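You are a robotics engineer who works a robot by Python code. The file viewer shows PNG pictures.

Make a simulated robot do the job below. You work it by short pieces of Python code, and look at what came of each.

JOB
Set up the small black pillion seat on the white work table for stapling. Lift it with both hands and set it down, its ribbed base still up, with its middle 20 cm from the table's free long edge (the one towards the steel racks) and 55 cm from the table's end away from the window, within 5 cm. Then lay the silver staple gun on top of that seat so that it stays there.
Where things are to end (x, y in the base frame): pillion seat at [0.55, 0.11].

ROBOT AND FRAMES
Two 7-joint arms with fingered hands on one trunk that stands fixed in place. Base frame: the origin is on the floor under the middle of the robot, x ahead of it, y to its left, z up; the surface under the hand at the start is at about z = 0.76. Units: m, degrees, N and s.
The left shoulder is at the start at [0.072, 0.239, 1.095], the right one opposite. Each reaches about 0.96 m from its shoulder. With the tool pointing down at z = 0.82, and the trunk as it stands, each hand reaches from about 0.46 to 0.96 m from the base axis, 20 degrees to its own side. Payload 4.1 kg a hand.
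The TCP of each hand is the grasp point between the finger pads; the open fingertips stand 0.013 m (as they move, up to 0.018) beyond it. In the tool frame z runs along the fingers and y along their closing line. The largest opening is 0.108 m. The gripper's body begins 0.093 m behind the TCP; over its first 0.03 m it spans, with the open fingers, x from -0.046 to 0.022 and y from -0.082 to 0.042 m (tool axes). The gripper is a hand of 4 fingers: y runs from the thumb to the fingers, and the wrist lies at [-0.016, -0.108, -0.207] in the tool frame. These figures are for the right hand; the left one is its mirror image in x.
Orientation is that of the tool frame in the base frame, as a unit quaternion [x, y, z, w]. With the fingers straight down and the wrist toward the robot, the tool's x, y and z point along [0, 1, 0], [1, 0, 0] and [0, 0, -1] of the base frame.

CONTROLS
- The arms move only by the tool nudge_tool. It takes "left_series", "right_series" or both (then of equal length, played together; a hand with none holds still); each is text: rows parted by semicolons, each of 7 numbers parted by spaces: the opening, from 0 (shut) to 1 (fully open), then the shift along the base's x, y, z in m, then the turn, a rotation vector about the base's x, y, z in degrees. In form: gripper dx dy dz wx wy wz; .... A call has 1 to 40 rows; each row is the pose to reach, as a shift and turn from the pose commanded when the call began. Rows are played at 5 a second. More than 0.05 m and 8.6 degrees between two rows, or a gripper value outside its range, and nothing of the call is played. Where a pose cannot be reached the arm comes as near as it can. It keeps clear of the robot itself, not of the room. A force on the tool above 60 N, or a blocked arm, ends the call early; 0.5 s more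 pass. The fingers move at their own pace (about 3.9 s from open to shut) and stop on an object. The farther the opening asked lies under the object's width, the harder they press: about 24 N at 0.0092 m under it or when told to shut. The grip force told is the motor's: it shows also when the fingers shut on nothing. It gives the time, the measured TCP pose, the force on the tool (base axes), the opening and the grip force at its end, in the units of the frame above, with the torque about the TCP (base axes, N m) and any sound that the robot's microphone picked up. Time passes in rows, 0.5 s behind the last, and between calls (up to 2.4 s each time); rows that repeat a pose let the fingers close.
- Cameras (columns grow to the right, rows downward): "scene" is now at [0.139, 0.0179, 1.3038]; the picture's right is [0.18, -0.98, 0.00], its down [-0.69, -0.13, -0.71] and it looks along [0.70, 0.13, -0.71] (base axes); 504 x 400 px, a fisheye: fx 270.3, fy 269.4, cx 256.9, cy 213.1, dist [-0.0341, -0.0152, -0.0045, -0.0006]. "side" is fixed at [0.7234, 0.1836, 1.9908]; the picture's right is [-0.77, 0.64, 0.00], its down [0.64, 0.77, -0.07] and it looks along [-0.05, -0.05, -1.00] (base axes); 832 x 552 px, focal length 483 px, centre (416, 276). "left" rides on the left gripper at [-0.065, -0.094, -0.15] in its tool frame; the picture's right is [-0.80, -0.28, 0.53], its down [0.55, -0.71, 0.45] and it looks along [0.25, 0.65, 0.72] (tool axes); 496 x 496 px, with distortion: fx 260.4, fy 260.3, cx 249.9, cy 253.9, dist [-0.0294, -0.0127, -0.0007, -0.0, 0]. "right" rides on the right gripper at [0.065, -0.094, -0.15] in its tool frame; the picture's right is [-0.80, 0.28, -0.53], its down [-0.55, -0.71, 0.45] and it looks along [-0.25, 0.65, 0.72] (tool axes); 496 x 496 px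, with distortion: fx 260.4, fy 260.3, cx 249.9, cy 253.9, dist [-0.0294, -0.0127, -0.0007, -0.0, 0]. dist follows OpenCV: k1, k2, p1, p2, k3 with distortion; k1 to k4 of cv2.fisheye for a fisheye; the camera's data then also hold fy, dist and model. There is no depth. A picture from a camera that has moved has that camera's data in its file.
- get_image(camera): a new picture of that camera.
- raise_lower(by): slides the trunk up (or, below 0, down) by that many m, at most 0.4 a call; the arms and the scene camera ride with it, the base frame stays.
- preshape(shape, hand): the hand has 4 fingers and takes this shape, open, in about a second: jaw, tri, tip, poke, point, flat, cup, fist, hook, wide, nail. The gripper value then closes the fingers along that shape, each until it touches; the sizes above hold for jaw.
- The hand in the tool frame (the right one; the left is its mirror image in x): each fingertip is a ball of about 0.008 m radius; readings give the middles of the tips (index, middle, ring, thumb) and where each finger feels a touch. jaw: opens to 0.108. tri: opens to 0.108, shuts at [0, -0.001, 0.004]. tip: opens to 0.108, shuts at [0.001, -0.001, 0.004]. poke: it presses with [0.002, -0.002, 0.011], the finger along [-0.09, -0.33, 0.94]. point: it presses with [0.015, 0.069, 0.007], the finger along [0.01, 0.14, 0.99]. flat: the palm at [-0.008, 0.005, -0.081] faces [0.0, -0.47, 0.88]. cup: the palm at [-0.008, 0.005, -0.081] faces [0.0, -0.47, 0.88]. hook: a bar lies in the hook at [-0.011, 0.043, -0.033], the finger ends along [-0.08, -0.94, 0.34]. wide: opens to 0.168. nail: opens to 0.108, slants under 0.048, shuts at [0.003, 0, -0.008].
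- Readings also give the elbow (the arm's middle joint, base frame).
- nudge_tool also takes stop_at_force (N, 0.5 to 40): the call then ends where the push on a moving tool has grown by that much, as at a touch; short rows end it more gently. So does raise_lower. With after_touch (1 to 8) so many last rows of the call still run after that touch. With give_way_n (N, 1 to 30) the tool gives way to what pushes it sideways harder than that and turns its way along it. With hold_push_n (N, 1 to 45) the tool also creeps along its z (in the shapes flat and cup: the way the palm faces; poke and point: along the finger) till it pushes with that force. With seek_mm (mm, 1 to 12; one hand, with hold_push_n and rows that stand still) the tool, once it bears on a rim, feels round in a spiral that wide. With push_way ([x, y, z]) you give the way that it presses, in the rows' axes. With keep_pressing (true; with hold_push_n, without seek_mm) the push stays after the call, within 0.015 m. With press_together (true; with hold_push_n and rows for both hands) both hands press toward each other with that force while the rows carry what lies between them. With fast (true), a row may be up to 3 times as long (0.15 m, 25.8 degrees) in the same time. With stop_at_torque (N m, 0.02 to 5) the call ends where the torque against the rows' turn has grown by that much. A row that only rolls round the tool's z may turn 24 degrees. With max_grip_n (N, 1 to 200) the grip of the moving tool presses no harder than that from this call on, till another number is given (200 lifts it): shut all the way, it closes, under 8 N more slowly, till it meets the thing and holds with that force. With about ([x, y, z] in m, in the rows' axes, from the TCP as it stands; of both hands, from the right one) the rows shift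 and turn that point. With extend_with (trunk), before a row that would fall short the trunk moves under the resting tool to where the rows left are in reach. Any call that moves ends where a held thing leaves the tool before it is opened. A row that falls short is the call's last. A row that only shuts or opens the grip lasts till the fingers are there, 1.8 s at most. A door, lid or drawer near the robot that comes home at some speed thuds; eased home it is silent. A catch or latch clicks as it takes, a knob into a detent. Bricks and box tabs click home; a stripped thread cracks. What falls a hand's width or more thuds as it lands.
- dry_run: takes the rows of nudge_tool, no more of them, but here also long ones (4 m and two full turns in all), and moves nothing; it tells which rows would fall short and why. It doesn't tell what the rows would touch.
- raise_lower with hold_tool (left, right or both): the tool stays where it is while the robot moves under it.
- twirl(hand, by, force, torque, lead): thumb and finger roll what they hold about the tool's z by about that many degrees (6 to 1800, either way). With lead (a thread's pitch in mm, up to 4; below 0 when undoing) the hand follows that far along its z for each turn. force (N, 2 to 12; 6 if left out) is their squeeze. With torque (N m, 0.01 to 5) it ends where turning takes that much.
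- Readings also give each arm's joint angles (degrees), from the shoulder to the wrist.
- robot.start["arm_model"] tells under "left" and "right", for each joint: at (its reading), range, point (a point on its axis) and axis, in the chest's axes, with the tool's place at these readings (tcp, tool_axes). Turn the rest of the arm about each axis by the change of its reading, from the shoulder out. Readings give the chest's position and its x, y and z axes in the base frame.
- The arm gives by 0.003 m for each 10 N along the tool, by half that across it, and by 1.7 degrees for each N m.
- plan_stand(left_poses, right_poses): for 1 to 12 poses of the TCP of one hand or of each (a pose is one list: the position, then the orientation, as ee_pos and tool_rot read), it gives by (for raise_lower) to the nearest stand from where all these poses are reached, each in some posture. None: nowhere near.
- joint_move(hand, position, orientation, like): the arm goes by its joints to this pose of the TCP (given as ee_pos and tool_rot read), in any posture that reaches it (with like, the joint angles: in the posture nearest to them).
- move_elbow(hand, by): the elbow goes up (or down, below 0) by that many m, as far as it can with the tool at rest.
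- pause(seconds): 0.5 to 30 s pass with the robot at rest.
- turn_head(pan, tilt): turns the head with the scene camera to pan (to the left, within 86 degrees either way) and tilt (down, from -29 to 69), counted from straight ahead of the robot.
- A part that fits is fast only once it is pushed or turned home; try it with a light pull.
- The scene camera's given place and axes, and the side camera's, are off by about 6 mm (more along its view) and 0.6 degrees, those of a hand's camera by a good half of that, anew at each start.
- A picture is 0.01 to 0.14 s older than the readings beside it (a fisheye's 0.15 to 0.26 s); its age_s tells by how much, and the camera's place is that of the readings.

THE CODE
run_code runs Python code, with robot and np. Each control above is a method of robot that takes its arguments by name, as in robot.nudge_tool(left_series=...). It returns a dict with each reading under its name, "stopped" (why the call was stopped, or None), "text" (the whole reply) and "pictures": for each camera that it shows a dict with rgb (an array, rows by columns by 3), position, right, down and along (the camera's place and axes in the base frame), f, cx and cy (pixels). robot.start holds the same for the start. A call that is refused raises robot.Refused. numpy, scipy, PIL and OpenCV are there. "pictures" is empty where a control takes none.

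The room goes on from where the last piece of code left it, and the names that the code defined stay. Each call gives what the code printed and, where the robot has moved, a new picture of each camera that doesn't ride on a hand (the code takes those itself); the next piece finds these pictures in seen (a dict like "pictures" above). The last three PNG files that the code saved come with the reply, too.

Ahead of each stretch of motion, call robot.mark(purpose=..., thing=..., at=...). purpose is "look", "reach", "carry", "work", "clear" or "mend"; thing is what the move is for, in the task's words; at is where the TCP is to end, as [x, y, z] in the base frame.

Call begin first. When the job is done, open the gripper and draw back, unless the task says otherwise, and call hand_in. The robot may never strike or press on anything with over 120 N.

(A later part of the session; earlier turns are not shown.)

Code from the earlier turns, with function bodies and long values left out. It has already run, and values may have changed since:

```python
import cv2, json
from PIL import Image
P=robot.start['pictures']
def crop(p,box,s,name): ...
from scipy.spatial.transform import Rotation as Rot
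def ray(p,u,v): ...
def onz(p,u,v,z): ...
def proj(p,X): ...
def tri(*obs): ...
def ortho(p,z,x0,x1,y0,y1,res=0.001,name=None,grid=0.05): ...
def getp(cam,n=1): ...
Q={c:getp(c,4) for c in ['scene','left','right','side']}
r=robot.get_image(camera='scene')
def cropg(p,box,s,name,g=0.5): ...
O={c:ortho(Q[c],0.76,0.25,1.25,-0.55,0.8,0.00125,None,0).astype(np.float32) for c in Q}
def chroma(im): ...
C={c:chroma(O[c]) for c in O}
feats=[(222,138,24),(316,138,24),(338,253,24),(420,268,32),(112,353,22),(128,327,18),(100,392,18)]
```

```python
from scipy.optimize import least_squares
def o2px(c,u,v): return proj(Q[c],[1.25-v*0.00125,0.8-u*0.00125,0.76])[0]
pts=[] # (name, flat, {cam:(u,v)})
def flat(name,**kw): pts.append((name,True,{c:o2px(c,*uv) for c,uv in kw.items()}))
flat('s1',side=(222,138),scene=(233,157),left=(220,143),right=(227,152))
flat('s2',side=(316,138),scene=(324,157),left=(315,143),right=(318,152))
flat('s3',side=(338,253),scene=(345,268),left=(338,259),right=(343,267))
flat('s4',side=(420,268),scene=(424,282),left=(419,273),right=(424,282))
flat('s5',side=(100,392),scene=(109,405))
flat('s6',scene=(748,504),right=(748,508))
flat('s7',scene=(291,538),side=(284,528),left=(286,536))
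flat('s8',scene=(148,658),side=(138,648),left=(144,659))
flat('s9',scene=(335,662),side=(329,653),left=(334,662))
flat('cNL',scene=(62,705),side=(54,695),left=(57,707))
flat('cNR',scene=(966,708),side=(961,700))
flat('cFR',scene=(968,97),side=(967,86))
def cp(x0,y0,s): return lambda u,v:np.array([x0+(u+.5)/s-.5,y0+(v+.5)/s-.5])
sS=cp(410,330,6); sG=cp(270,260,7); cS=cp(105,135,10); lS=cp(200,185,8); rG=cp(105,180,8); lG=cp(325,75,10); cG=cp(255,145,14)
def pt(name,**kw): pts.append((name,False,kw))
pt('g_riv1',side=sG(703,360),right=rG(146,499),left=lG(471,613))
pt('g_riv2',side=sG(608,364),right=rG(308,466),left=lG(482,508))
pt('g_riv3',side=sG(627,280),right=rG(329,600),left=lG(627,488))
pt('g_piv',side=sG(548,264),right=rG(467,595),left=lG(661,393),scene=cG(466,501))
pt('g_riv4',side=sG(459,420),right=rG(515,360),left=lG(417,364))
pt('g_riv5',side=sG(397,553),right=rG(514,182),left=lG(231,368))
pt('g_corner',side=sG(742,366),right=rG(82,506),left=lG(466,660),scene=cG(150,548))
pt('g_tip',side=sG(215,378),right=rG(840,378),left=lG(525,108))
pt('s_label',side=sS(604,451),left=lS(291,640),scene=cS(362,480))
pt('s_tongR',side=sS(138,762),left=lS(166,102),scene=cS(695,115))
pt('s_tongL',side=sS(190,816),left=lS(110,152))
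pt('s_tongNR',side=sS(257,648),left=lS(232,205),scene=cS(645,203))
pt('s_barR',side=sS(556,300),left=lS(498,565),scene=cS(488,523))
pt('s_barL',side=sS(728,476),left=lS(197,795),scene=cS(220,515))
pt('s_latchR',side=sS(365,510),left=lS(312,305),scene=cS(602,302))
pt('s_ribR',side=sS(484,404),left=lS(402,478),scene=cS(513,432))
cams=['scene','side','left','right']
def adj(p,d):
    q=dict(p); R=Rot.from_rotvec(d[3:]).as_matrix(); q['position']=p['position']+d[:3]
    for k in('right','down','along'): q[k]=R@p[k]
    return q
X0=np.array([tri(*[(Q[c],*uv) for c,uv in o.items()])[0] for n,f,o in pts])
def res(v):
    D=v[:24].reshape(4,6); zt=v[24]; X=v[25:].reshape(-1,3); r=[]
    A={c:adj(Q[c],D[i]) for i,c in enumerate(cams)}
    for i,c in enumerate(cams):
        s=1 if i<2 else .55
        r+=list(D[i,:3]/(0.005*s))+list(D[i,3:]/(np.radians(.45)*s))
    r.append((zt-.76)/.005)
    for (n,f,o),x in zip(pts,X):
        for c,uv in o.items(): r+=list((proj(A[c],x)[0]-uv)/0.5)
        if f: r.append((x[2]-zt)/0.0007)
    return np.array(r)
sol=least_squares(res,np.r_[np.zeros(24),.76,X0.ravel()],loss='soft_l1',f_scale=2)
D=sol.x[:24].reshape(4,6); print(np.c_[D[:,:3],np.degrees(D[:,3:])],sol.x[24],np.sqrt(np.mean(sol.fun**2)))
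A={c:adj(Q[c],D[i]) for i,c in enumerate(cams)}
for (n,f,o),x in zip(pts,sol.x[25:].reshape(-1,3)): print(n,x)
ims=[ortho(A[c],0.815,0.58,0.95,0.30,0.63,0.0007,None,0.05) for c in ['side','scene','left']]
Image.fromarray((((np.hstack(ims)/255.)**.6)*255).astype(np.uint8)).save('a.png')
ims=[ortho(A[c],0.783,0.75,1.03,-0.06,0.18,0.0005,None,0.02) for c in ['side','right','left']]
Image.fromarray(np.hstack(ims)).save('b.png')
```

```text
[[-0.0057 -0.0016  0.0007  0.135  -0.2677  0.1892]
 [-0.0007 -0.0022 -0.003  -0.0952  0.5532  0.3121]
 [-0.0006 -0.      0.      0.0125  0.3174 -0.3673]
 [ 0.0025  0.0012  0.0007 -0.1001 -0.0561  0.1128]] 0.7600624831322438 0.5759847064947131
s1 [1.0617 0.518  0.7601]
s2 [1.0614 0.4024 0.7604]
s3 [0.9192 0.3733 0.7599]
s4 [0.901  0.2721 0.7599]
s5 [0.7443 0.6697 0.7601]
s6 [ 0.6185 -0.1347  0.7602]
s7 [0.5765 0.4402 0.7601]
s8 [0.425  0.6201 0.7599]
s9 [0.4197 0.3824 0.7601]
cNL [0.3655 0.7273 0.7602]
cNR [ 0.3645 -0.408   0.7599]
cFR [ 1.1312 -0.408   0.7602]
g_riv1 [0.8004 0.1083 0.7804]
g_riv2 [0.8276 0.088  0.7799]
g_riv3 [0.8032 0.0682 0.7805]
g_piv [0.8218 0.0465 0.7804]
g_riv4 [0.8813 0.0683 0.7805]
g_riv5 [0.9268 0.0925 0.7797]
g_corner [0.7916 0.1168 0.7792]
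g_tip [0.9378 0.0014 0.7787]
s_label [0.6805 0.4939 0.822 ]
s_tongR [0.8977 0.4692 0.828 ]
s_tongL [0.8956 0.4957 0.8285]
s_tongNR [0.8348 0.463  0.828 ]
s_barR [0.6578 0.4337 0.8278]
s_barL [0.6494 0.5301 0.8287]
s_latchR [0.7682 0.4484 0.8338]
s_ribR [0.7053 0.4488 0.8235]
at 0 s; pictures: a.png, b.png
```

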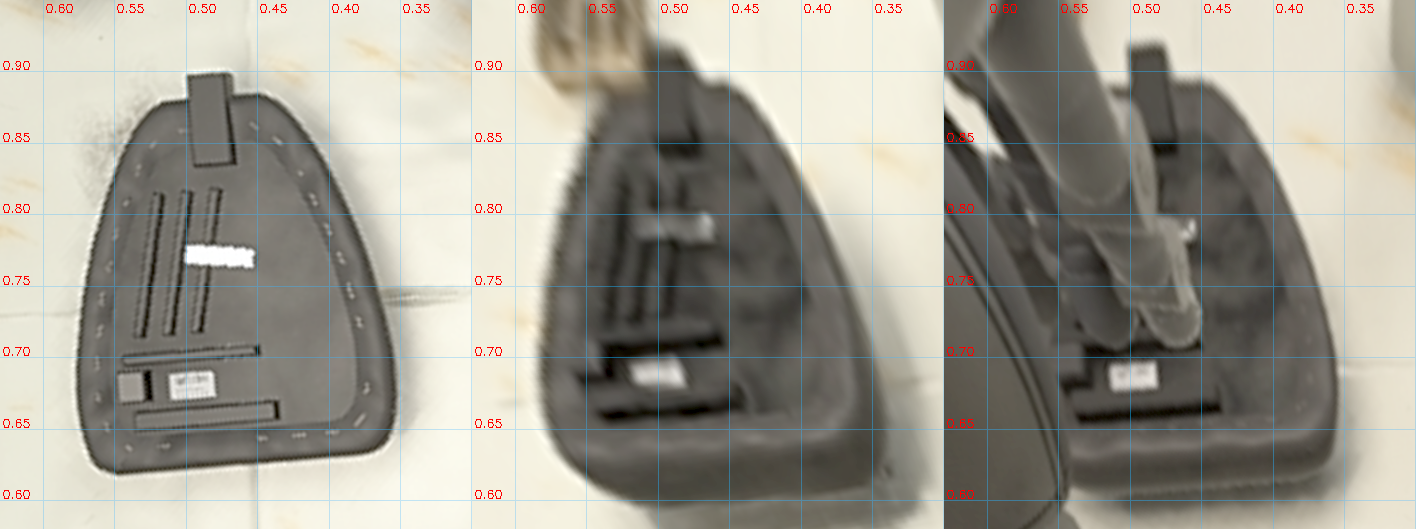

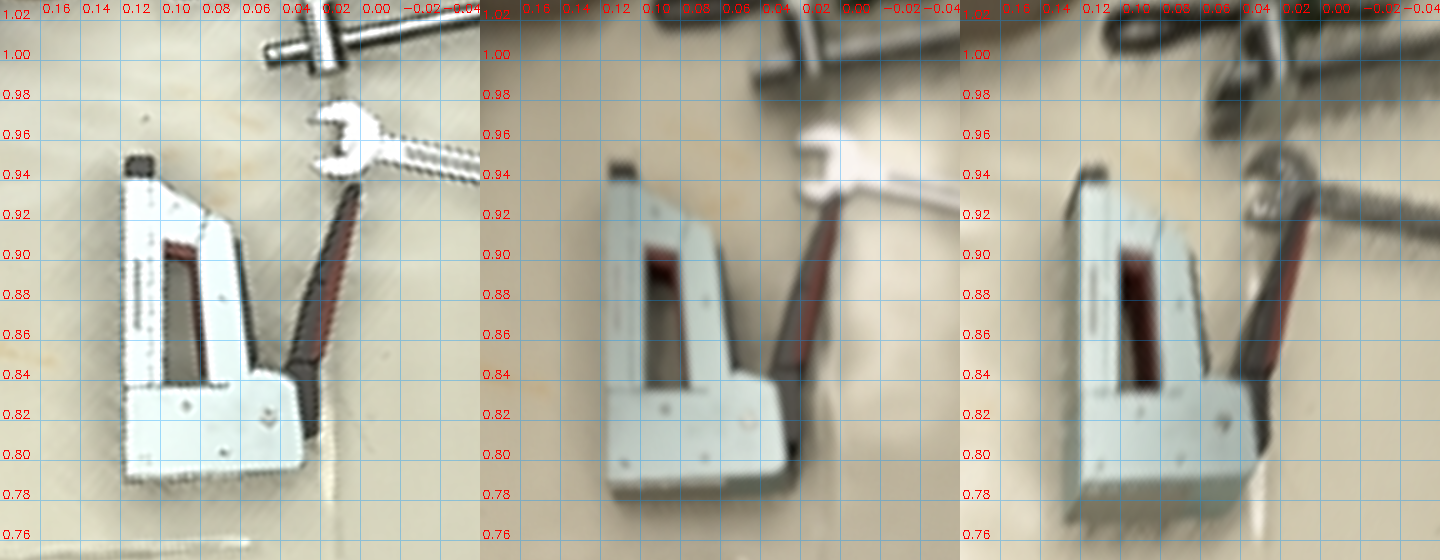

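```python
AM=robot.start['arm_model']; CH0=np.array(robot.start['chest position']); CA=np.array(robot.start['chest axes']).T
def fk(h,q,dz=0):
    m=AM[h]; R=np.eye(3); t=np.zeros(3); J=[]
    for i in range(7):
        p=np.array(m['point'][i]); a=np.array(m['axis'][i]); a=a/np.linalg.norm(a)
        J.append(R@p+t)
        Ri=Rot.from_rotvec(a*np.radians(q[i]-m['at'][i])).as_matrix()
        t=t+R@(p-Ri@p); R=R@Ri
    c=CH0+[0,0,dz]
    return c+CA@(R@np.array(m['tcp'])+t), CA@R@np.array(m['tool_axes']).T, np.array([c+CA@j for j in J])
def ik(h,p,R,q0,dz=0,w=1e-5):
    lo,hi=np.array(AM[h]['range']).T; q0=np.clip(np.array(q0,float),lo+.1,hi-.1)
    def f(q):
        pp,RR,_=fk(h,q,dz); return np.r_[pp-p,0.2*Rot.from_matrix(RR@R.T).as_rotvec(),w*(q-q0)]
    s=least_squares(f,q0,bounds=(lo,hi),x_scale=50); return s.x,np.linalg.norm(s.fun[:6])
for h in('left','right'): print(fk(h,AM[h]['at'])[0])
# outline of the seat
im=ortho(A['side'],0.807,0.58,0.95,0.30,0.63,0.0005,None,0)
m=(im.mean(2)<125).astype(np.uint8)
cs,_=cv2.findContours(m,cv2.RETR_EXTERNAL,cv2.CHAIN_APPROX_NONE); c=max(cs,key=cv2.contourArea)[:,0]
OL=np.c_[0.95-c[:,1]*.0005,0.63-c[:,0]*.0005]
M=cv2.moments(c); cen=np.array([0.95-M['m01']/M['m00']*.0005,0.63-M['m10']/M['m00']*.0005]); print('centroid',cen)
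e=OL[(OL[:,0]<0.65)&(OL[:,1]>0.39)&(OL[:,1]<0.54)]; k=np.polyfit(e[:,1],e[:,0],1); yaw=-np.degrees(np.arctan(k[0])); print('yaw',yaw)
Rs=Rot.from_euler('z',yaw,degrees=True).as_matrix()
L=(OL-cen)@Rs[:2,:2]; print(L.min(0),L.max(0))
for x in np.arange(-0.1,0.13,0.02):
    s=L[abs(L[:,0]-x)<0.002]; print(round(x,2),s[s[:,1]<0,1].mean().round(4),s[s[:,1]>0,1].mean().round(4))
nT=np.array([0,-.47,.88]);nT/=np.linalg.norm(nT); fT=np.array([0,nT[2],-nT[1]])
def handR(h,pitch,tilt,toe,yaw):
    s=1 if h=='right' else -1   # inward = s*y
    n=np.array([0,s*np.cos(np.radians(tilt)),np.sin(np.radians(tilt))]); dn=np.array([0,s*np.sin(np.radians(tilt)),-np.cos(np.radians(tilt))])
    f=np.cos(np.radians(pitch))*np.array([1.,0,0])+np.sin(np.radians(pitch))*dn
    Z=Rot.from_euler('z',yaw+s*toe,degrees=True).as_matrix(); n=Z@n; f=Z@f
    return np.c_[np.cross(f,n),f,n]@np.c_[[1,0,0],fT,nT].T
cT=np.array([-0.01,0.005,-0.081])+0.10*fT
for dz in(0,-0.06,-0.12):
  for pitch in(25,35,45,55):
    for tilt in(0,15):
        R=handR('right',pitch,tilt,10,yaw); p=np.array([0.749,0.366,0.803])-R@cT
        q,e=ik('right',p,R,AM['right']['at'],dz); J=fk('right',q,dz)[2]
        print(dz,pitch,tilt,round(e,4),q.round(0),J[3].round(2),J[5].round(2))
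```

```text
[0.4246 0.3913 1.0617]
[ 0.6624 -0.0304  1.0341]
centroid [0.7417 0.471 ]
yaw 4.731271608591886
[-0.1187 -0.1263] [0.1595 0.1141]
-0.1 -0.1071 0.1087
-0.08 -0.1119 0.1129
-0.06 -0.1134 0.1138
-0.04 -0.1125 0.1126
-0.02 -0.1093 0.1093
0.0 -0.105 0.1059
0.02 -0.1006 0.1007
0.04 -0.0948 0.0955
0.06 -0.0878 0.0884
0.08 -0.0801 0.0815
0.1 -0.0704 0.0721
0.12 -0.0586 0.0609
0 25 0 0.0 [  75.  -12.  -60.   41. -164.   29.  -30.] [ 0.4  -0.05  0.98] [0.53 0.25 0.91]
0 25 15 0.0 [  54.  -21.  -21.   43. -163.   19.  -72.] [ 0.34 -0.05  0.89] [0.54 0.23 0.89]
0 35 0 0.0 [  75.  -15.  -45.   33. -149.   33.  -54.] [ 0.4  -0.04  0.99] [0.55 0.26 0.95]
0 35 15 0.0 [  65.  -14.  -35.   39. -146.   26.  -62.] [ 0.39 -0.06  0.94] [0.56 0.22 0.93]
0 45 0 0.0 [  85.  -19.  -49.   15. -121.   34.  -69.] [ 0.39 -0.    1.03] [0.58 0.26 0.98]
0 45 15 0.0 [  74.  -13.  -43.   29. -119.   29.  -70.] [ 0.4  -0.05  0.98] [0.59 0.22 0.96]
0 55 0 0.0127 [  97.  -20. -147.   11.    0.   32.  -82.] [0.39 0.01 1.05] [0.6  0.26 1.01]
0 55 15 0.0 [ 83. -18. -38.   8. -98.  35. -90.] [ 0.39 -0.01  1.03] [0.63 0.22 0.99]
-0.06 25 0 0.0 [  73.  -12.  -46.   48. -164.   37.  -44.] [ 0.41 -0.06  0.92] [0.53 0.25 0.91]
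-0.06 25 15 0.0014 [  70.   -8.  -48.   52. -164.   28.  -31.] [ 0.41 -0.09  0.9 ] [0.54 0.22 0.89]
-0.06 35 0 0.0 [  79.  -13.  -45.   40. -147.   40.  -52.] [ 0.41 -0.05  0.95] [0.55 0.26 0.95]
-0.06 35 15 0.0 [  69.  -12.  -35.   46. -147.   34.  -55.] [ 0.4  -0.07  0.9 ] [0.56 0.22 0.93]
-0.06 45 0 0.0 [  88.  -15.  -48.   24. -124.   41.  -62.] [ 0.41 -0.02  1.  ] [0.58 0.26 0.98]
-0.06 45 15 0.0 [  77.  -10.  -42.   36. -123.   36.  -62.] [ 0.42 -0.06  0.95] [0.59 0.22 0.96]
-0.06 55 0 0.0069 [ 103.  -19. -147.   11.    3.   37.  -81.] [0.39 0.01 1.03] [0.61 0.27 1.01]
-0.06 55 15 0.0 [  85.  -13.  -40.   18. -103.   41.  -77.] [ 0.41 -0.03  0.99] [0.63 0.22 0.99]
-0.12 25 0 0.0 [  75.  -11.  -40.   52. -162.   43.  -49.] [ 0.41 -0.06  0.87] [0.53 0.25 0.91]
-0.12 25 15 0.0 [  65.  -13.  -31.   57. -164.   36.  -50.] [ 0.39 -0.07  0.82] [0.54 0.23 0.89]
-0.12 35 0 0.0 [  84.  -10.  -44.   43. -143.   45.  -51.] [ 0.42 -0.05  0.92] [0.55 0.26 0.95]
-0.12 35 15 0.0 [  74.  -10.  -35.   50. -145.   39.  -51.] [ 0.42 -0.07  0.87] [0.56 0.22 0.93]
-0.12 45 0 0.0 [  92.  -12.  -47.   27. -122.   46.  -60.] [ 0.41 -0.02  0.97] [0.58 0.26 0.98]
-0.12 45 15 0.0 [  82.   -8.  -41.   39. -123.   41.  -58.] [ 0.43 -0.07  0.92] [0.59 0.22 0.96]
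-0.12 55 0 0.0053 [ 108.  -17. -147.   12.    5.   42.  -80.] [0.39 0.01 1.  ] [0.61 0.27 1.01]
-0.12 55 15 0.0 [  90.  -11.  -40.   21. -104.   45.  -72.] [ 0.42 -0.04  0.96] [0.63 0.22 0.99]
at 0 s; pictures: none, as the robot has not moved
```

```python
S=dict(robot.start)
def pose(h): return np.array(S[h+'_ee_pos']),Rot.from_quat(S[h+'_tool_rot']).as_matrix()
def row(g,p,R,p0,R0):
    return '%.3f %.4f %.4f %.4f %.2f %.2f %.2f'%(g,*(p-p0),*np.degrees(Rot.from_matrix(R@R0.T).as_rotvec()))
def seatpt(x,y,z): return np.r_[cen,0]+Rs@np.array([x,y,z])
for pitch,tilt in[(40,12),(45,12),(48,15)]:
    kw={}
    for h,s in(('right',-1),('left',1)):
        R=handR(h,pitch,tilt,11,yaw); p=seatpt(0,s*0.108,0.8)-R@cT; p0,R0=pose(h)
        sh=np.array([0.55-0.748,0.11-0.471,0])
        kw[h+'_series']=';'.join([row(1,p+[0,s*.03,.08],R,p0,R0),row(1,p,R,p0,R0),row(1,p+[0,0,.05],R,p0,R0),row(1,p+sh+[0,0,.05],R,p0,R0),row(1,p+sh,R,p0,R0)])
        q,e=ik(h,p,R,AM[h]['at']); q2,e2=ik(h,p+sh,R,q); print(h,p,q.round(),round(e,4),q2.round(),round(e2,4),fk(h,q2)[2][[3,5]].round(2).tolist())
    print(kw)
    r=robot.dry_run(**kw); print(r['text'])
print(r.keys())
```

```text
right [0.6912 0.4108 0.8645] [  71.  -13.  -43.   33. -131.   28.  -65.] 0.0 [  26.   34.  -33.  125. -137.   57.  -52.] 0.0 [[0.27, -0.42, 0.82], [0.38, -0.14, 0.95]]
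left [0.6688 0.5203 0.8495] [  26.   48.   17.   46.  -87.   80. -141.] 0.0 [  -5.   19.   13.  128. -118.   75.  -94.] 0.0 [[0.07, 0.37, 0.73], [0.33, 0.33, 0.93]]
{'right_series': '1.000 0.0246 0.4094 -0.0876 81.42 25.84 -38.08;1.000 0.0246 0.4394 -0.1676 81.42 25.84 -38.08;1.000 0.0246 0.4394 -0.1176 81.42 25.84 -38.08;1.000 -0.1734 0.0784 -0.1176 81.42 25.84 -38.08;1.000 -0.1734 0.0784 -0.1676 81.42 25.84 -38.08', 'left_series': '1.000 0.2401 0.1578 -0.1308 -84.08 19.42 45.53;1.000 0.2401 0.1278 -0.2108 -84.08 19.42 45.53;1.000 0.2401 0.1278 -0.1608 -84.08 19.42 45.53;1.000 0.0421 -0.2332 -0.1608 -84.08 19.42 45.53;1.000 0.0421 -0.2332 -0.2108 -84.08 19.42 45.53'}
every row is in reach
left fingertips at the last pose, as now bent (base frame): [[0.52, 0.172, 0.817], [0.507, 0.17, 0.802], [0.495, 0.173, 0.789], [0.422, 0.14, 0.885]]
right fingertips at the last pose, as now bent (base frame): [[0.544, 0.043, 0.832], [0.532, 0.043, 0.817], [0.52, 0.038, 0.804], [0.442, 0.059, 0.9]]
right [0.6957 0.4113 0.8681] [  75.  -13.  -45.   27. -118.   30.  -72.] 0.0 [  30.   35.  -34.  123. -132.   60.  -49.] 0.0 [[0.29, -0.43, 0.83], [0.4, -0.14, 0.96]]
left [0.6722 0.521  0.8543] [  29.   50.   15.   43.  -90.   83. -138.] 0.0 [  -1.   23.   12.  127. -117.   80.  -87.] 0.0 [[0.09, 0.39, 0.74], [0.34, 0.33, 0.95]]
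{'right_series': '1.000 0.0291 0.4099 -0.0840 78.49 29.71 -40.87;1.000 0.0291 0.4399 -0.1640 78.49 29.71 -40.87;1.000 0.0291 0.4399 -0.1140 78.49 29.71 -40.87;1.000 -0.1689 0.0789 -0.1140 78.49 29.71 -40.87;1.000 -0.1689 0.0789 -0.1640 78.49 29.71 -40.87', 'left_series': '1.000 0.2435 0.1585 -0.1260 -81.52 23.59 48.38;1.000 0.2435 0.1285 -0.2060 -81.52 23.59 48.38;1.000 0.2435 0.1285 -0.1560 -81.52 23.59 48.38;1.000 0.0455 -0.2325 -0.1560 -81.52 23.59 48.38;1.000 0.0455 -0.2325 -0.2060 -81.52 23.59 48.38'}
every row is in reach
left fingertips at the last pose, as now bent (base frame): [[0.521, 0.172, 0.818], [0.507, 0.171, 0.804], [0.494, 0.174, 0.792], [0.429, 0.141, 0.893]]
right fingertips at the last pose, as now bent (base frame): [[0.545, 0.044, 0.832], [0.532, 0.043, 0.818], [0.519, 0.038, 0.806], [0.45, 0.06, 0.907]]
right [0.6996 0.4081 0.8731] [  75.  -13.  -43.   25. -111.   31.  -78.] 0.0 [  30.   35.  -32.  121. -127.   60.  -51.] 0.0 [[0.29, -0.43, 0.83], [0.41, -0.15, 0.97]]
left [0.6747 0.5244 0.8602] [  32.   51.   15.   38.  -91.   87. -138.] 0.0 [   0.   24.   12.  125. -114.   82.  -85.] 0.0 [[0.1, 0.4, 0.75], [0.35, 0.34, 0.95]]
{'right_series': '1.000 0.0330 0.4067 -0.0790 79.10 33.93 -42.53;1.000 0.0330 0.4367 -0.1590 79.10 33.93 -42.53;1.000 0.0330 0.4367 -0.1090 79.10 33.93 -42.53;1.000 -0.1650 0.0757 -0.1090 79.10 33.93 -42.53;1.000 -0.1650 0.0757 -0.1590 79.10 33.93 -42.53', 'left_series': '1.000 0.2460 0.1619 -0.1201 -82.52 27.79 49.93;1.000 0.2460 0.1319 -0.2001 -82.52 27.79 49.93;1.000 0.2460 0.1319 -0.1501 -82.52 27.79 49.93;1.000 0.0480 -0.2291 -0.1501 -82.52 27.79 49.93;1.000 0.0480 -0.2291 -0.2001 -82.52 27.79 49.93'}
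every row is in reach
left fingertips at the last pose, as now bent (base frame): [[0.521, 0.173, 0.82], [0.507, 0.171, 0.808], [0.493, 0.174, 0.796], [0.433, 0.147, 0.902]]
right fingertips at the last pose, as now bent (base frame): [[0.547, 0.043, 0.833], [0.533, 0.042, 0.82], [0.519, 0.037, 0.809], [0.456, 0.055, 0.915]]
dict_keys(['stopped', 'text', 'every row is in reach', 'left fingertips at the last pose, as now bent (base frame)', 'right fingertips at the last pose, as now bent (base frame)', 'pictures'])
at 0 s; pictures: scene, side
```

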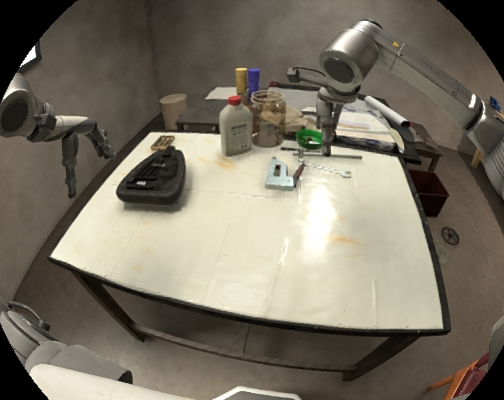

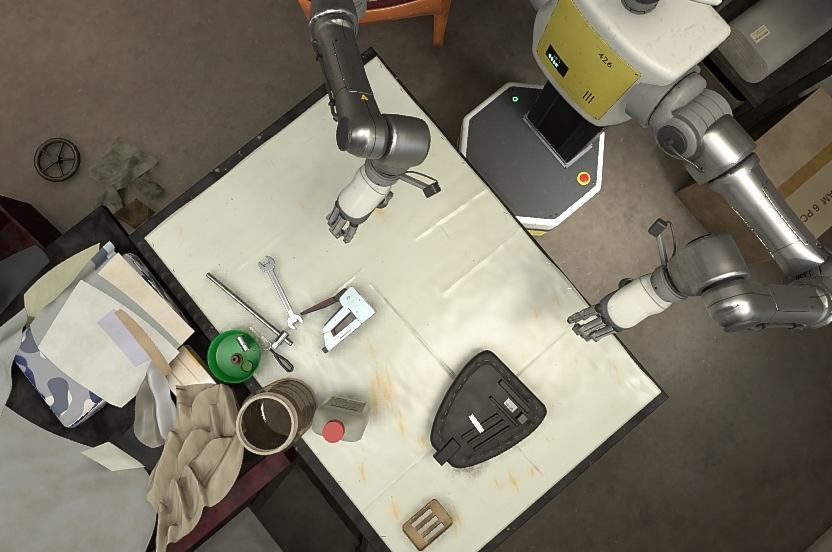

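```python
def upd(r,show=True):
    S.update({k:v for k,v in r.items() if k!='pictures'})
    if show: print(r['text'])
    return r
robot.mark(purpose='reach',thing='pillion seat',at=[0.70,0.41,0.865])
upd(robot.preshape(shape='flat',hand='right'),False)
upd(robot.preshape(shape='flat',hand='left'))
for h in('right','left'):
    T=np.array(S[h+'_fingertips'])-[0,0.005,-0.081]; print(np.c_[T[:,0],T@fT,T@nT])
Image.fromarray(np.hstack([getp('left')['rgb'],getp('right')['rgb']]).astype(np.uint8)).save('a.png')
```

```text
clock: 1.8
left_ee_pos: [0.4287, 0.3929, 1.0602]
left_tool_rot: [0.707, 0.707, -0.001, 0.001]
left_force: [-0.9, 0.0, -0.4]
left_torque: [0.01, 0.0, 0.01]
left_grip_width: 0.0003
left_gripper_force: 0.1
left_shape: flat
left_fingertips: [[-0.0112, 0.101, -0.0218], [0.012, 0.1103, -0.0158], [0.0344, 0.1037, -0.0238], [-0.0131, 0.0489, -0.0256]]
left_joint angles: [5.4, 91.6, 30.1, 122.0, -90.6, 88.2, -145.8]
left_elbow: [0.1081, 0.6216, 1.1258]
right_ee_pos: [0.667, -0.0288, 1.0321]
right_tool_rot: [0.707, 0.707, -0.002, -0.001]
right_force: [-0.5, 0.1, 0.3]
right_torque: [0.02, -0.01, 0.01]
right_grip_width: 0.0
right_gripper_force: 0.1
right_shape: flat
right_fingertips: [[0.0135, 0.1002, -0.0222], [-0.0115, 0.1146, -0.0211], [-0.0349, 0.106, -0.0257], [0.0145, 0.0538, -0.0297]]
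right_joint angles: [91.5, 42.2, -59.0, 88.5, -115.4, 89.7, -117.6]
right_elbow: [0.4522, -0.3539, 1.1795]
trunk travel left (down, up): [-0.601, 0.339]
chest position: [0.0033, 0.0019, 1.0938]
chest axes: [[1.0, 0.0, -0.0036], [0.0, 1.0, -0.0015], [0.0036, 0.0015, 1.0]]
head pan, tilt: [10.7, 44.6]
[[ 0.0135  0.1117  0.007 ]
 [-0.0115  0.1249  0.0012]
 [-0.0349  0.1151  0.0012]
 [ 0.0145  0.0672  0.0223]]
[[-0.0112  0.1126  0.007 ]
 [ 0.012   0.1236  0.0079]
 [ 0.0344  0.114   0.004 ]
 [-0.0131  0.0648  0.0282]]
at 2 s; pictures: scene, side, a.png
```

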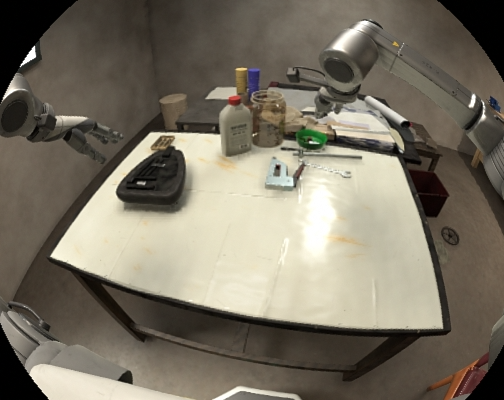

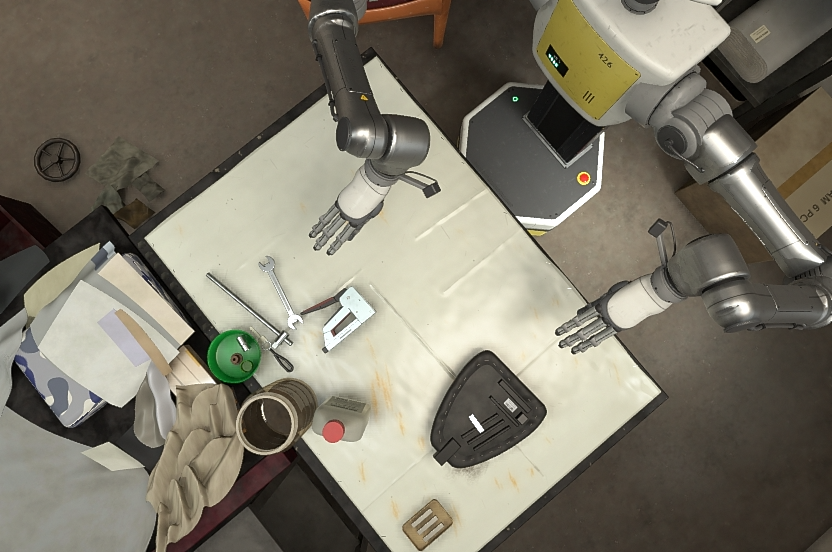

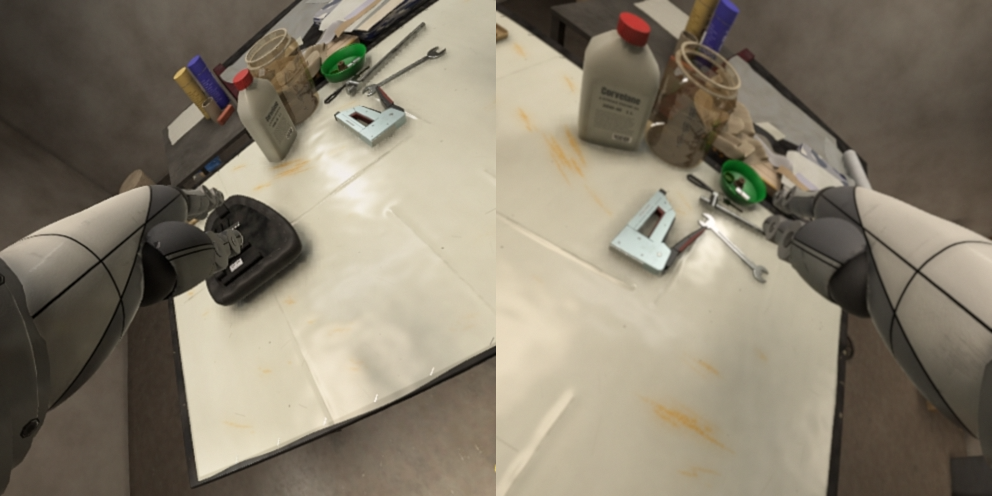

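```python
from scipy.special import comb
def bez(Ps,s):
    n=len(Ps)-1; return sum(comb(n,i)*s**i*(1-s)**(n-i)*np.array(p) for i,p in enumerate(Ps))
def ease(t): return t*t*(3-2*t)
def path(h,ctrl,R1,n,g=1,rend=1.0,rstart=0.0):
    p0,R0=pose(h); Ps=[p0]+list(ctrl)
    ss=np.linspace(0,1,400); B=np.array([bez(Ps,s) for s in ss]); Ls=np.r_[0,np.cumsum(np.linalg.norm(np.diff(B,axis=0),axis=1))]; Ls/=Ls[-1]
    w=Rot.from_matrix(R1@R0.T).as_rotvec(); out=[]
    for i in range(1,n+1):
        t=i/n; p=bez(Ps,np.interp(ease(t),Ls,ss)); R=Rot.from_rotvec(w*ease(np.clip((t-rstart)/(rend-rstart),0,1))).as_matrix()@R0
        out.append((g(t) if callable(g) else g,p,R))
    return out
def ser(h,out):
    p0,R0=pose(h); return ';'.join(row(g,p,R,p0,R0) for g,p,R in out)
def steps(h,out):
    p,R=pose(h); a=b=0
    for g,p1,R1 in out:
        a=max(a,np.linalg.norm(p1-p)); b=max(b,np.degrees(Rot.from_matrix(R1@R.T).magnitude())); p,R=p1,R1
    return round(a,3),round(b,1)
G={};PL={}
for h,s in(('right',-1),('left',1)):
    R=handR(h,44,8,8,yaw); c=np.array([s*0.011,0.005,-0.081])+0.098*fT+0.011*nT
    p=seatpt(0,s*0.105,0.8)-R@c
    tips=np.array(S[h+'_fingertips']); p[2]+=0.7745-(p+tips@R.T)[:,2].min()
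    G[h]=(p,R); print(h,p,'\n',(p+tips@R.T-np.r_[cen,0])@Rs, (p+R@c))
    pre=p+Rs@[0,s*0.025,0.012]
    ctrl=[pre+[-0.02,-0.12,0.10],pre] if h=='right' else [pre+[-0.08,0.03,0.17],pre+[0,0.015,0.08],pre]
    PL[h]=path(h,ctrl,R,22,rend=0.9); print(steps(h,PL[h]))
    q=S[h+'_joint angles']
    for g,pp,RR in PL[h][1::2]:
        q,e=ik(h,pp,RR,q); t=pp+tips@RR.T; print(pp,t[t[:,2].argmin()],t[3],q.round(),round(e,4))
kw={h+'_series':ser(h,PL[h]+[(1,G[h][0]-Rs@[0,s*0.015,0],G[h][1])]) for h,s in(('right',-1),('left',1))}
print(robot.dry_run(**kw)['text'])
```

```text
right [0.7006 0.4114 0.8655] 
 [[ 0.0273 -0.1063  0.8122]
 [ 0.0198 -0.1093  0.7845]
 [-0.0034 -0.1112  0.7745]
 [-0.0052 -0.1001  0.8456]] [0.7503 0.3664 0.8047]
(np.float64(0.031), np.float64(6.9))
[ 0.6675 -0.0185  1.0302] [ 0.7822 -0.0332  1.0489] [ 0.7221 -0.0063  1.0595] [  91.   41.  -59.   86. -115.   89. -116.] 0.0
[0.6691 0.0096 1.0247] [ 0.7832 -0.0133  1.0376] [0.7252 0.0156 1.0531] [  90.   38.  -57.   84. -115.   88. -111.] 0.0
[0.6715 0.0514 1.0157] [ 0.7714 -0.0046  1.0177] [0.729  0.0485 1.0416] [  88.   34.  -55.   81. -115.   85. -103.] 0.0
[0.6748 0.1027 1.0033] [0.768  0.038  0.9883] [0.7328 0.0895 1.0242] [  86.   29.  -53.   78. -115.   81.  -94.] 0.0
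[0.6787 0.1594 0.9874] [0.7629 0.0898 0.9531] [0.7359 0.1363 1.0009] [  82.   23.  -51.   74. -118.   75.  -83.] 0.0
[0.6833 0.2172 0.9681] [0.7569 0.1475 0.9148] [0.738  0.186  0.9726] [  79.   17.  -49.   70. -122.   68.  -73.] 0.0
[0.6883 0.2717 0.9461] [0.7514 0.2063 0.8765] [0.7395 0.2352 0.9413] [  76.   10.  -48.   65. -127.   60.  -64.] 0.0
[0.6933 0.319  0.9227] [0.7477 0.2599 0.841 ] [0.741  0.2796 0.9099] [  74.    3.  -47.   58. -131.   52.  -57.] 0.0
[0.6979 0.3554 0.9007] [0.7466 0.3019 0.8118] [0.743  0.315  0.8825] [  73.   -3.  -46.   50. -134.   45.  -54.] 0.0
[0.7013 0.3784 0.884 ] [0.7481 0.3269 0.793 ] [0.7455 0.3379 0.8641] [  73.   -7.  -45.   42. -134.   39.  -55.] 0.0
[0.7027 0.3865 0.8775] [0.7495 0.335  0.7865] [0.7468 0.346  0.8576] [  74.   -9.  -44.   39. -134.   38.  -57.] 0.0
left [0.6913 0.5231 0.8639] 
 [[ 0.0263  0.1061  0.8084]
 [ 0.0176  0.103   0.7844]
 [-0.0043  0.1087  0.7745]
 [-0.0086  0.0947  0.8455]] [0.733  0.5756 0.8032]
(np.float64(0.027), np.float64(7.2))
[0.4353 0.3996 1.0596] [0.5454 0.415  1.0738] [0.4847 0.3888 1.0853] [   5.   91.   29.  119.  -90.   87. -146.] 0.0
[0.4534 0.4176 1.0577] [0.5625 0.4417 1.067 ] [0.5041 0.413  1.0829] [   6.   89.   27.  113.  -89.   86. -146.] 0.0
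[0.4812 0.4438 1.0535] [0.5875 0.4795 1.0541] [0.5327 0.4481 1.0768] [   7.   87.   23.  104.  -87.   85. -146.] 0.0
[0.5165 0.4745 1.0456] [0.6043 0.5425 1.0317] [0.5679 0.4892 1.0648] [  12.   84.   16.   93.  -84.   84. -145.] 0.0
[0.5572 0.5057 1.0323] [0.6344 0.5796 0.9995] [0.6067 0.5303 1.0449] [  19.   79.   10.   80.  -83.   84. -144.] 0.0
[0.5999 0.5326 1.0113] [0.6653 0.6071 0.9597] [0.6461 0.5652 1.0157] [  25.   74.    6.   67.  -82.   84. -142.] 0.0
[0.6396 0.5502 0.9815] [0.6936 0.6206 0.9134] [0.6815 0.5882 0.9772] [  30.   68.    3.   55.  -81.   83. -140.] 0.0
[0.6691 0.5562 0.9451] [0.714  0.62   0.8649] [0.707  0.5968 0.9333] [  33.   63.    3.   46.  -81.   81. -139.] 0.0
[0.6845 0.5537 0.9101] [0.7234 0.6118 0.8228] [0.7193 0.5952 0.8933] [  32.   59.    3.   42.  -80.   79. -138.] 0.0
[0.6889 0.5497 0.8851] [0.726  0.6056 0.7957] [0.7228 0.5913 0.8668] [  32.   57.    3.   41.  -80.   77. -139.] 0.0
[0.6893 0.548  0.8759] [0.7264 0.6039 0.7865] [0.7232 0.5896 0.8575] [  31.   57.    3.   41.  -80.   76. -139.] 0.0
right hand would fall short: row 23 (row 23: the arm would meet the robot's body; short by 0.008 m and 0.0 degrees; another posture of the arm reaches the last pose; with extend_with the robot looks for a place from which the rows are in reach)
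left fingertips at the last pose, as now bent (base frame): [[0.759, 0.563, 0.811], [0.751, 0.559, 0.786], [0.728, 0.563, 0.775], [0.726, 0.548, 0.846]]
right fingertips at the last pose, as now bent (base frame): [[0.774, 0.381, 0.813], [0.767, 0.377, 0.786], [0.744, 0.373, 0.776], [0.742, 0.384, 0.846]]
at 2 s; pictures: scene, side
```

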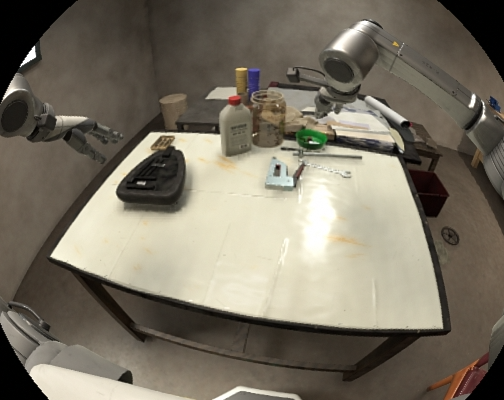

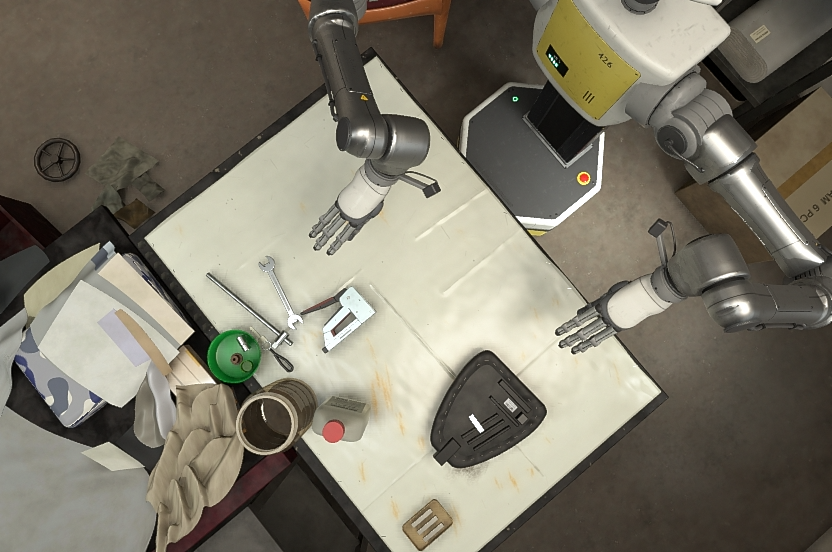

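```python
def mk(h,pitch,tilt,toe,x=0.0):
    s=-1 if h=='right' else 1
    R=handR(h,pitch,tilt,toe,yaw); c=np.array([s*0.011,0.005,-0.081])+0.098*fT+0.011*nT
    p=seatpt(x,s*(0.105-0.21*x),0.8)-R@c
    tips=np.array(S[h+'_fingertips']); p[2]+=0.7745-(p+tips@R.T)[:,2].min()
    pre=p+Rs@[0,s*0.025,0.012]
    ctrl=[pre+[-0.02,-0.12,0.10],pre] if h=='right' else [pre+[-0.08,0.03,0.17],pre+[0,0.015,0.08],pre]
    return p,R,path(h,ctrl,R,22,rend=0.9)
for a in[(44,8,8,0),(44,10,10,0),(44,11,11,0),(40,10,10,0),(47,11,10,0),(44,13,11,0),(44,10,10,-0.008)]:
    p,R,pl=mk('right',*a)
    t=robot.dry_run(right_series=ser('right',pl+[(1,p+Rs@[0,d,0],R) for d in(0,0.01,0.02,0.03)]))['text']; print(a,t.split('\n')[0][:260])
```

```text
(44, 8, 8, 0) right hand would fall short: row 25, 26 (row 25: the arm would meet the robot's body; short by 0.011 m and 0.0 degrees; the last pose is in reach with the trunk moved by -0.1 m; with extend_with the robot looks for a place from which the rows are in reach)
(44, 10, 10, 0) right hand would fall short: row 25, 26 (row 25: the arm would meet the robot's body; short by 0.006 m and 0.0 degrees; the last pose is in reach with the trunk moved by -0.05 m; with extend_with the robot looks for a place from which the rows are in reach)
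(44, 11, 11, 0) right hand would fall short: row 25, 26 (row 25: the arm would meet the robot's body; short by 0.004 m and 0.0 degrees; the last pose is in reach with the trunk moved by -0.05 m; with extend_with the robot looks for a place from which the rows are in reach)
(40, 10, 10, 0) right hand would fall short: row 26 (row 26: the arm would meet the robot's body; short by 0.009 m and 0.0 degrees; another posture of the arm reaches the last pose; with extend_with the robot looks for a place from which the rows are in reach)
(47, 11, 10, 0) right hand would fall short: row 25, 26 (row 25: the arm would meet the robot's body; short by 0.01 m and 0.0 degrees; the last pose is in reach with the trunk moved by -0.05 m; with extend_with the robot looks for a place from which the rows are in reach)
(44, 13, 11, 0) right hand would fall short: row 26 (row 26: the arm would meet the robot's body; short by 0.01 m and 0.0 degrees; another posture of the arm reaches the last pose; with extend_with the robot looks for a place from which the rows are in reach)
(44, 10, 10, -0.008) right hand would fall short: row 26 (row 26: the arm would meet the robot's body; short by 0.007 m and 0.0 degrees; another posture of the arm reaches the last pose; with extend_with the robot looks for a place from which the rows are in reach)
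at 2 s; pictures: scene, side
```

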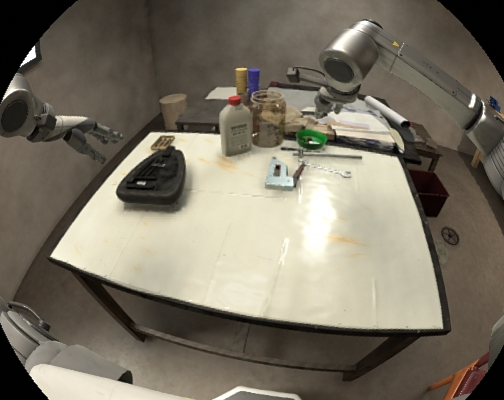

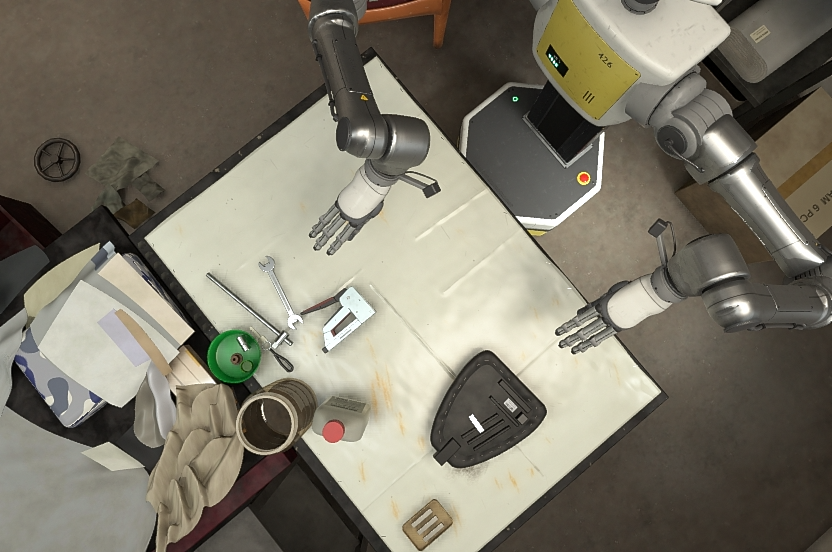

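```python
for h in('right','left'):
    p,R,pl=mk(h,42,11,10,-0.005); G[h]=(p,R); PL[h]=pl; print(h,p,steps(h,pl))
robot.mark(purpose='reach',thing='pillion seat',at=G['right'][0].round(3).tolist())
r=upd(robot.nudge_tool(left_series=ser('left',PL['left']),right_series=ser('right',PL['right'])))
def tipsW(h):
    p,R=pose(h); return p+np.array(S[h+'_fingertips'])@R.T
# hand camera corrections carried in the camera's own frame
def fix(c,p):
    i=cams.index(c); B0=np.c_[Q[c]['right'],Q[c]['down'],Q[c]['along']]; B=np.c_[p['right'],p['down'],p['along']]; T=B@B0.T
    return adj(p,np.r_[T@D[i,:3],T@D[i,3:]])
def look(): return {c:fix(c,getp(c,2)) for c in cams}
for h in('right','left'): print(h,(tipsW(h)-np.r_[cen,0])@Rs)
V1=look()
cropg(V1['left'],(0,0,496,496),2,'a.png',.7);cropg(V1['right'],(0,0,496,496),2,'b.png',.7)
ortho(V1['side'],0.80,0.5,0.95,0.22,0.72,0.0006,'c.png',0.05);
```

```text
right [0.6932 0.4048 0.8673] (np.float64(0.03), np.float64(7.0))
left [0.6829 0.5283 0.8656] (np.float64(0.027), np.float64(7.3))
clock: 7.4
left_ee_pos: [0.6802, 0.552, 0.8784]
left_tool_rot: [0.211, 0.727, -0.558, 0.339]
left_force: [0.2, 0.7, -0.5]
left_torque: [-0.04, 0.01, -0.01]
left_grip_width: 0.0003
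left_gripper_force: 0.0
left_shape: flat
left_fingertips: [[-0.0127, 0.1013, -0.0225], [0.0115, 0.1138, -0.0212], [0.0355, 0.1053, -0.0265], [-0.014, 0.053, -0.0301]]
left_joint angles: [29.6, 58.1, 0.4, 40.7, -72.0, 76.9, -142.0]
left_elbow: [0.2492, 0.547, 0.9437]
right_ee_pos: [0.6942, 0.3779, 0.881]
right_tool_rot: [0.707, 0.267, 0.297, -0.583]
right_force: [0.6, -0.1, -0.3]
right_torque: [0.01, 0.0, -0.01]
right_grip_width: 0.0
right_gripper_force: 0.0
right_shape: flat
right_fingertips: [[0.0135, 0.1002, -0.0222], [-0.0115, 0.1146, -0.0211], [-0.0349, 0.106, -0.0257], [0.0145, 0.0538, -0.0297]]
right_joint angles: [73.8, -2.9, -54.8, 47.2, -129.5, 33.2, -48.7]
right_elbow: [0.4332, -0.1099, 0.9877]
left joints allow a turn about the tool's z of: [20.0, -40.0]
right joints allow a turn about the tool's z of: [40.0, -30.0]
trunk travel left (down, up): [-0.601, 0.339]
chest position: [0.0037, 0.0038, 1.0948]
chest axes: [[1.0, 0.0, -0.0043], [0.0, 1.0, -0.003], [0.0043, 0.003, 1.0]]
head pan, tilt: [10.7, 44.6]
right [[ 0.0209 -0.1344  0.8273]
 [ 0.0143 -0.1361  0.7992]
 [-0.0086 -0.138   0.7885]
 [-0.0127 -0.1308  0.86  ]]
left [[ 0.0217  0.1312  0.8232]
 [ 0.0142  0.1324  0.797 ]
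 [-0.0091  0.1353  0.786 ]
 [-0.0129  0.1275  0.8576]]
at 7 s; pictures: scene, side, a.png, b.png, c.png
```

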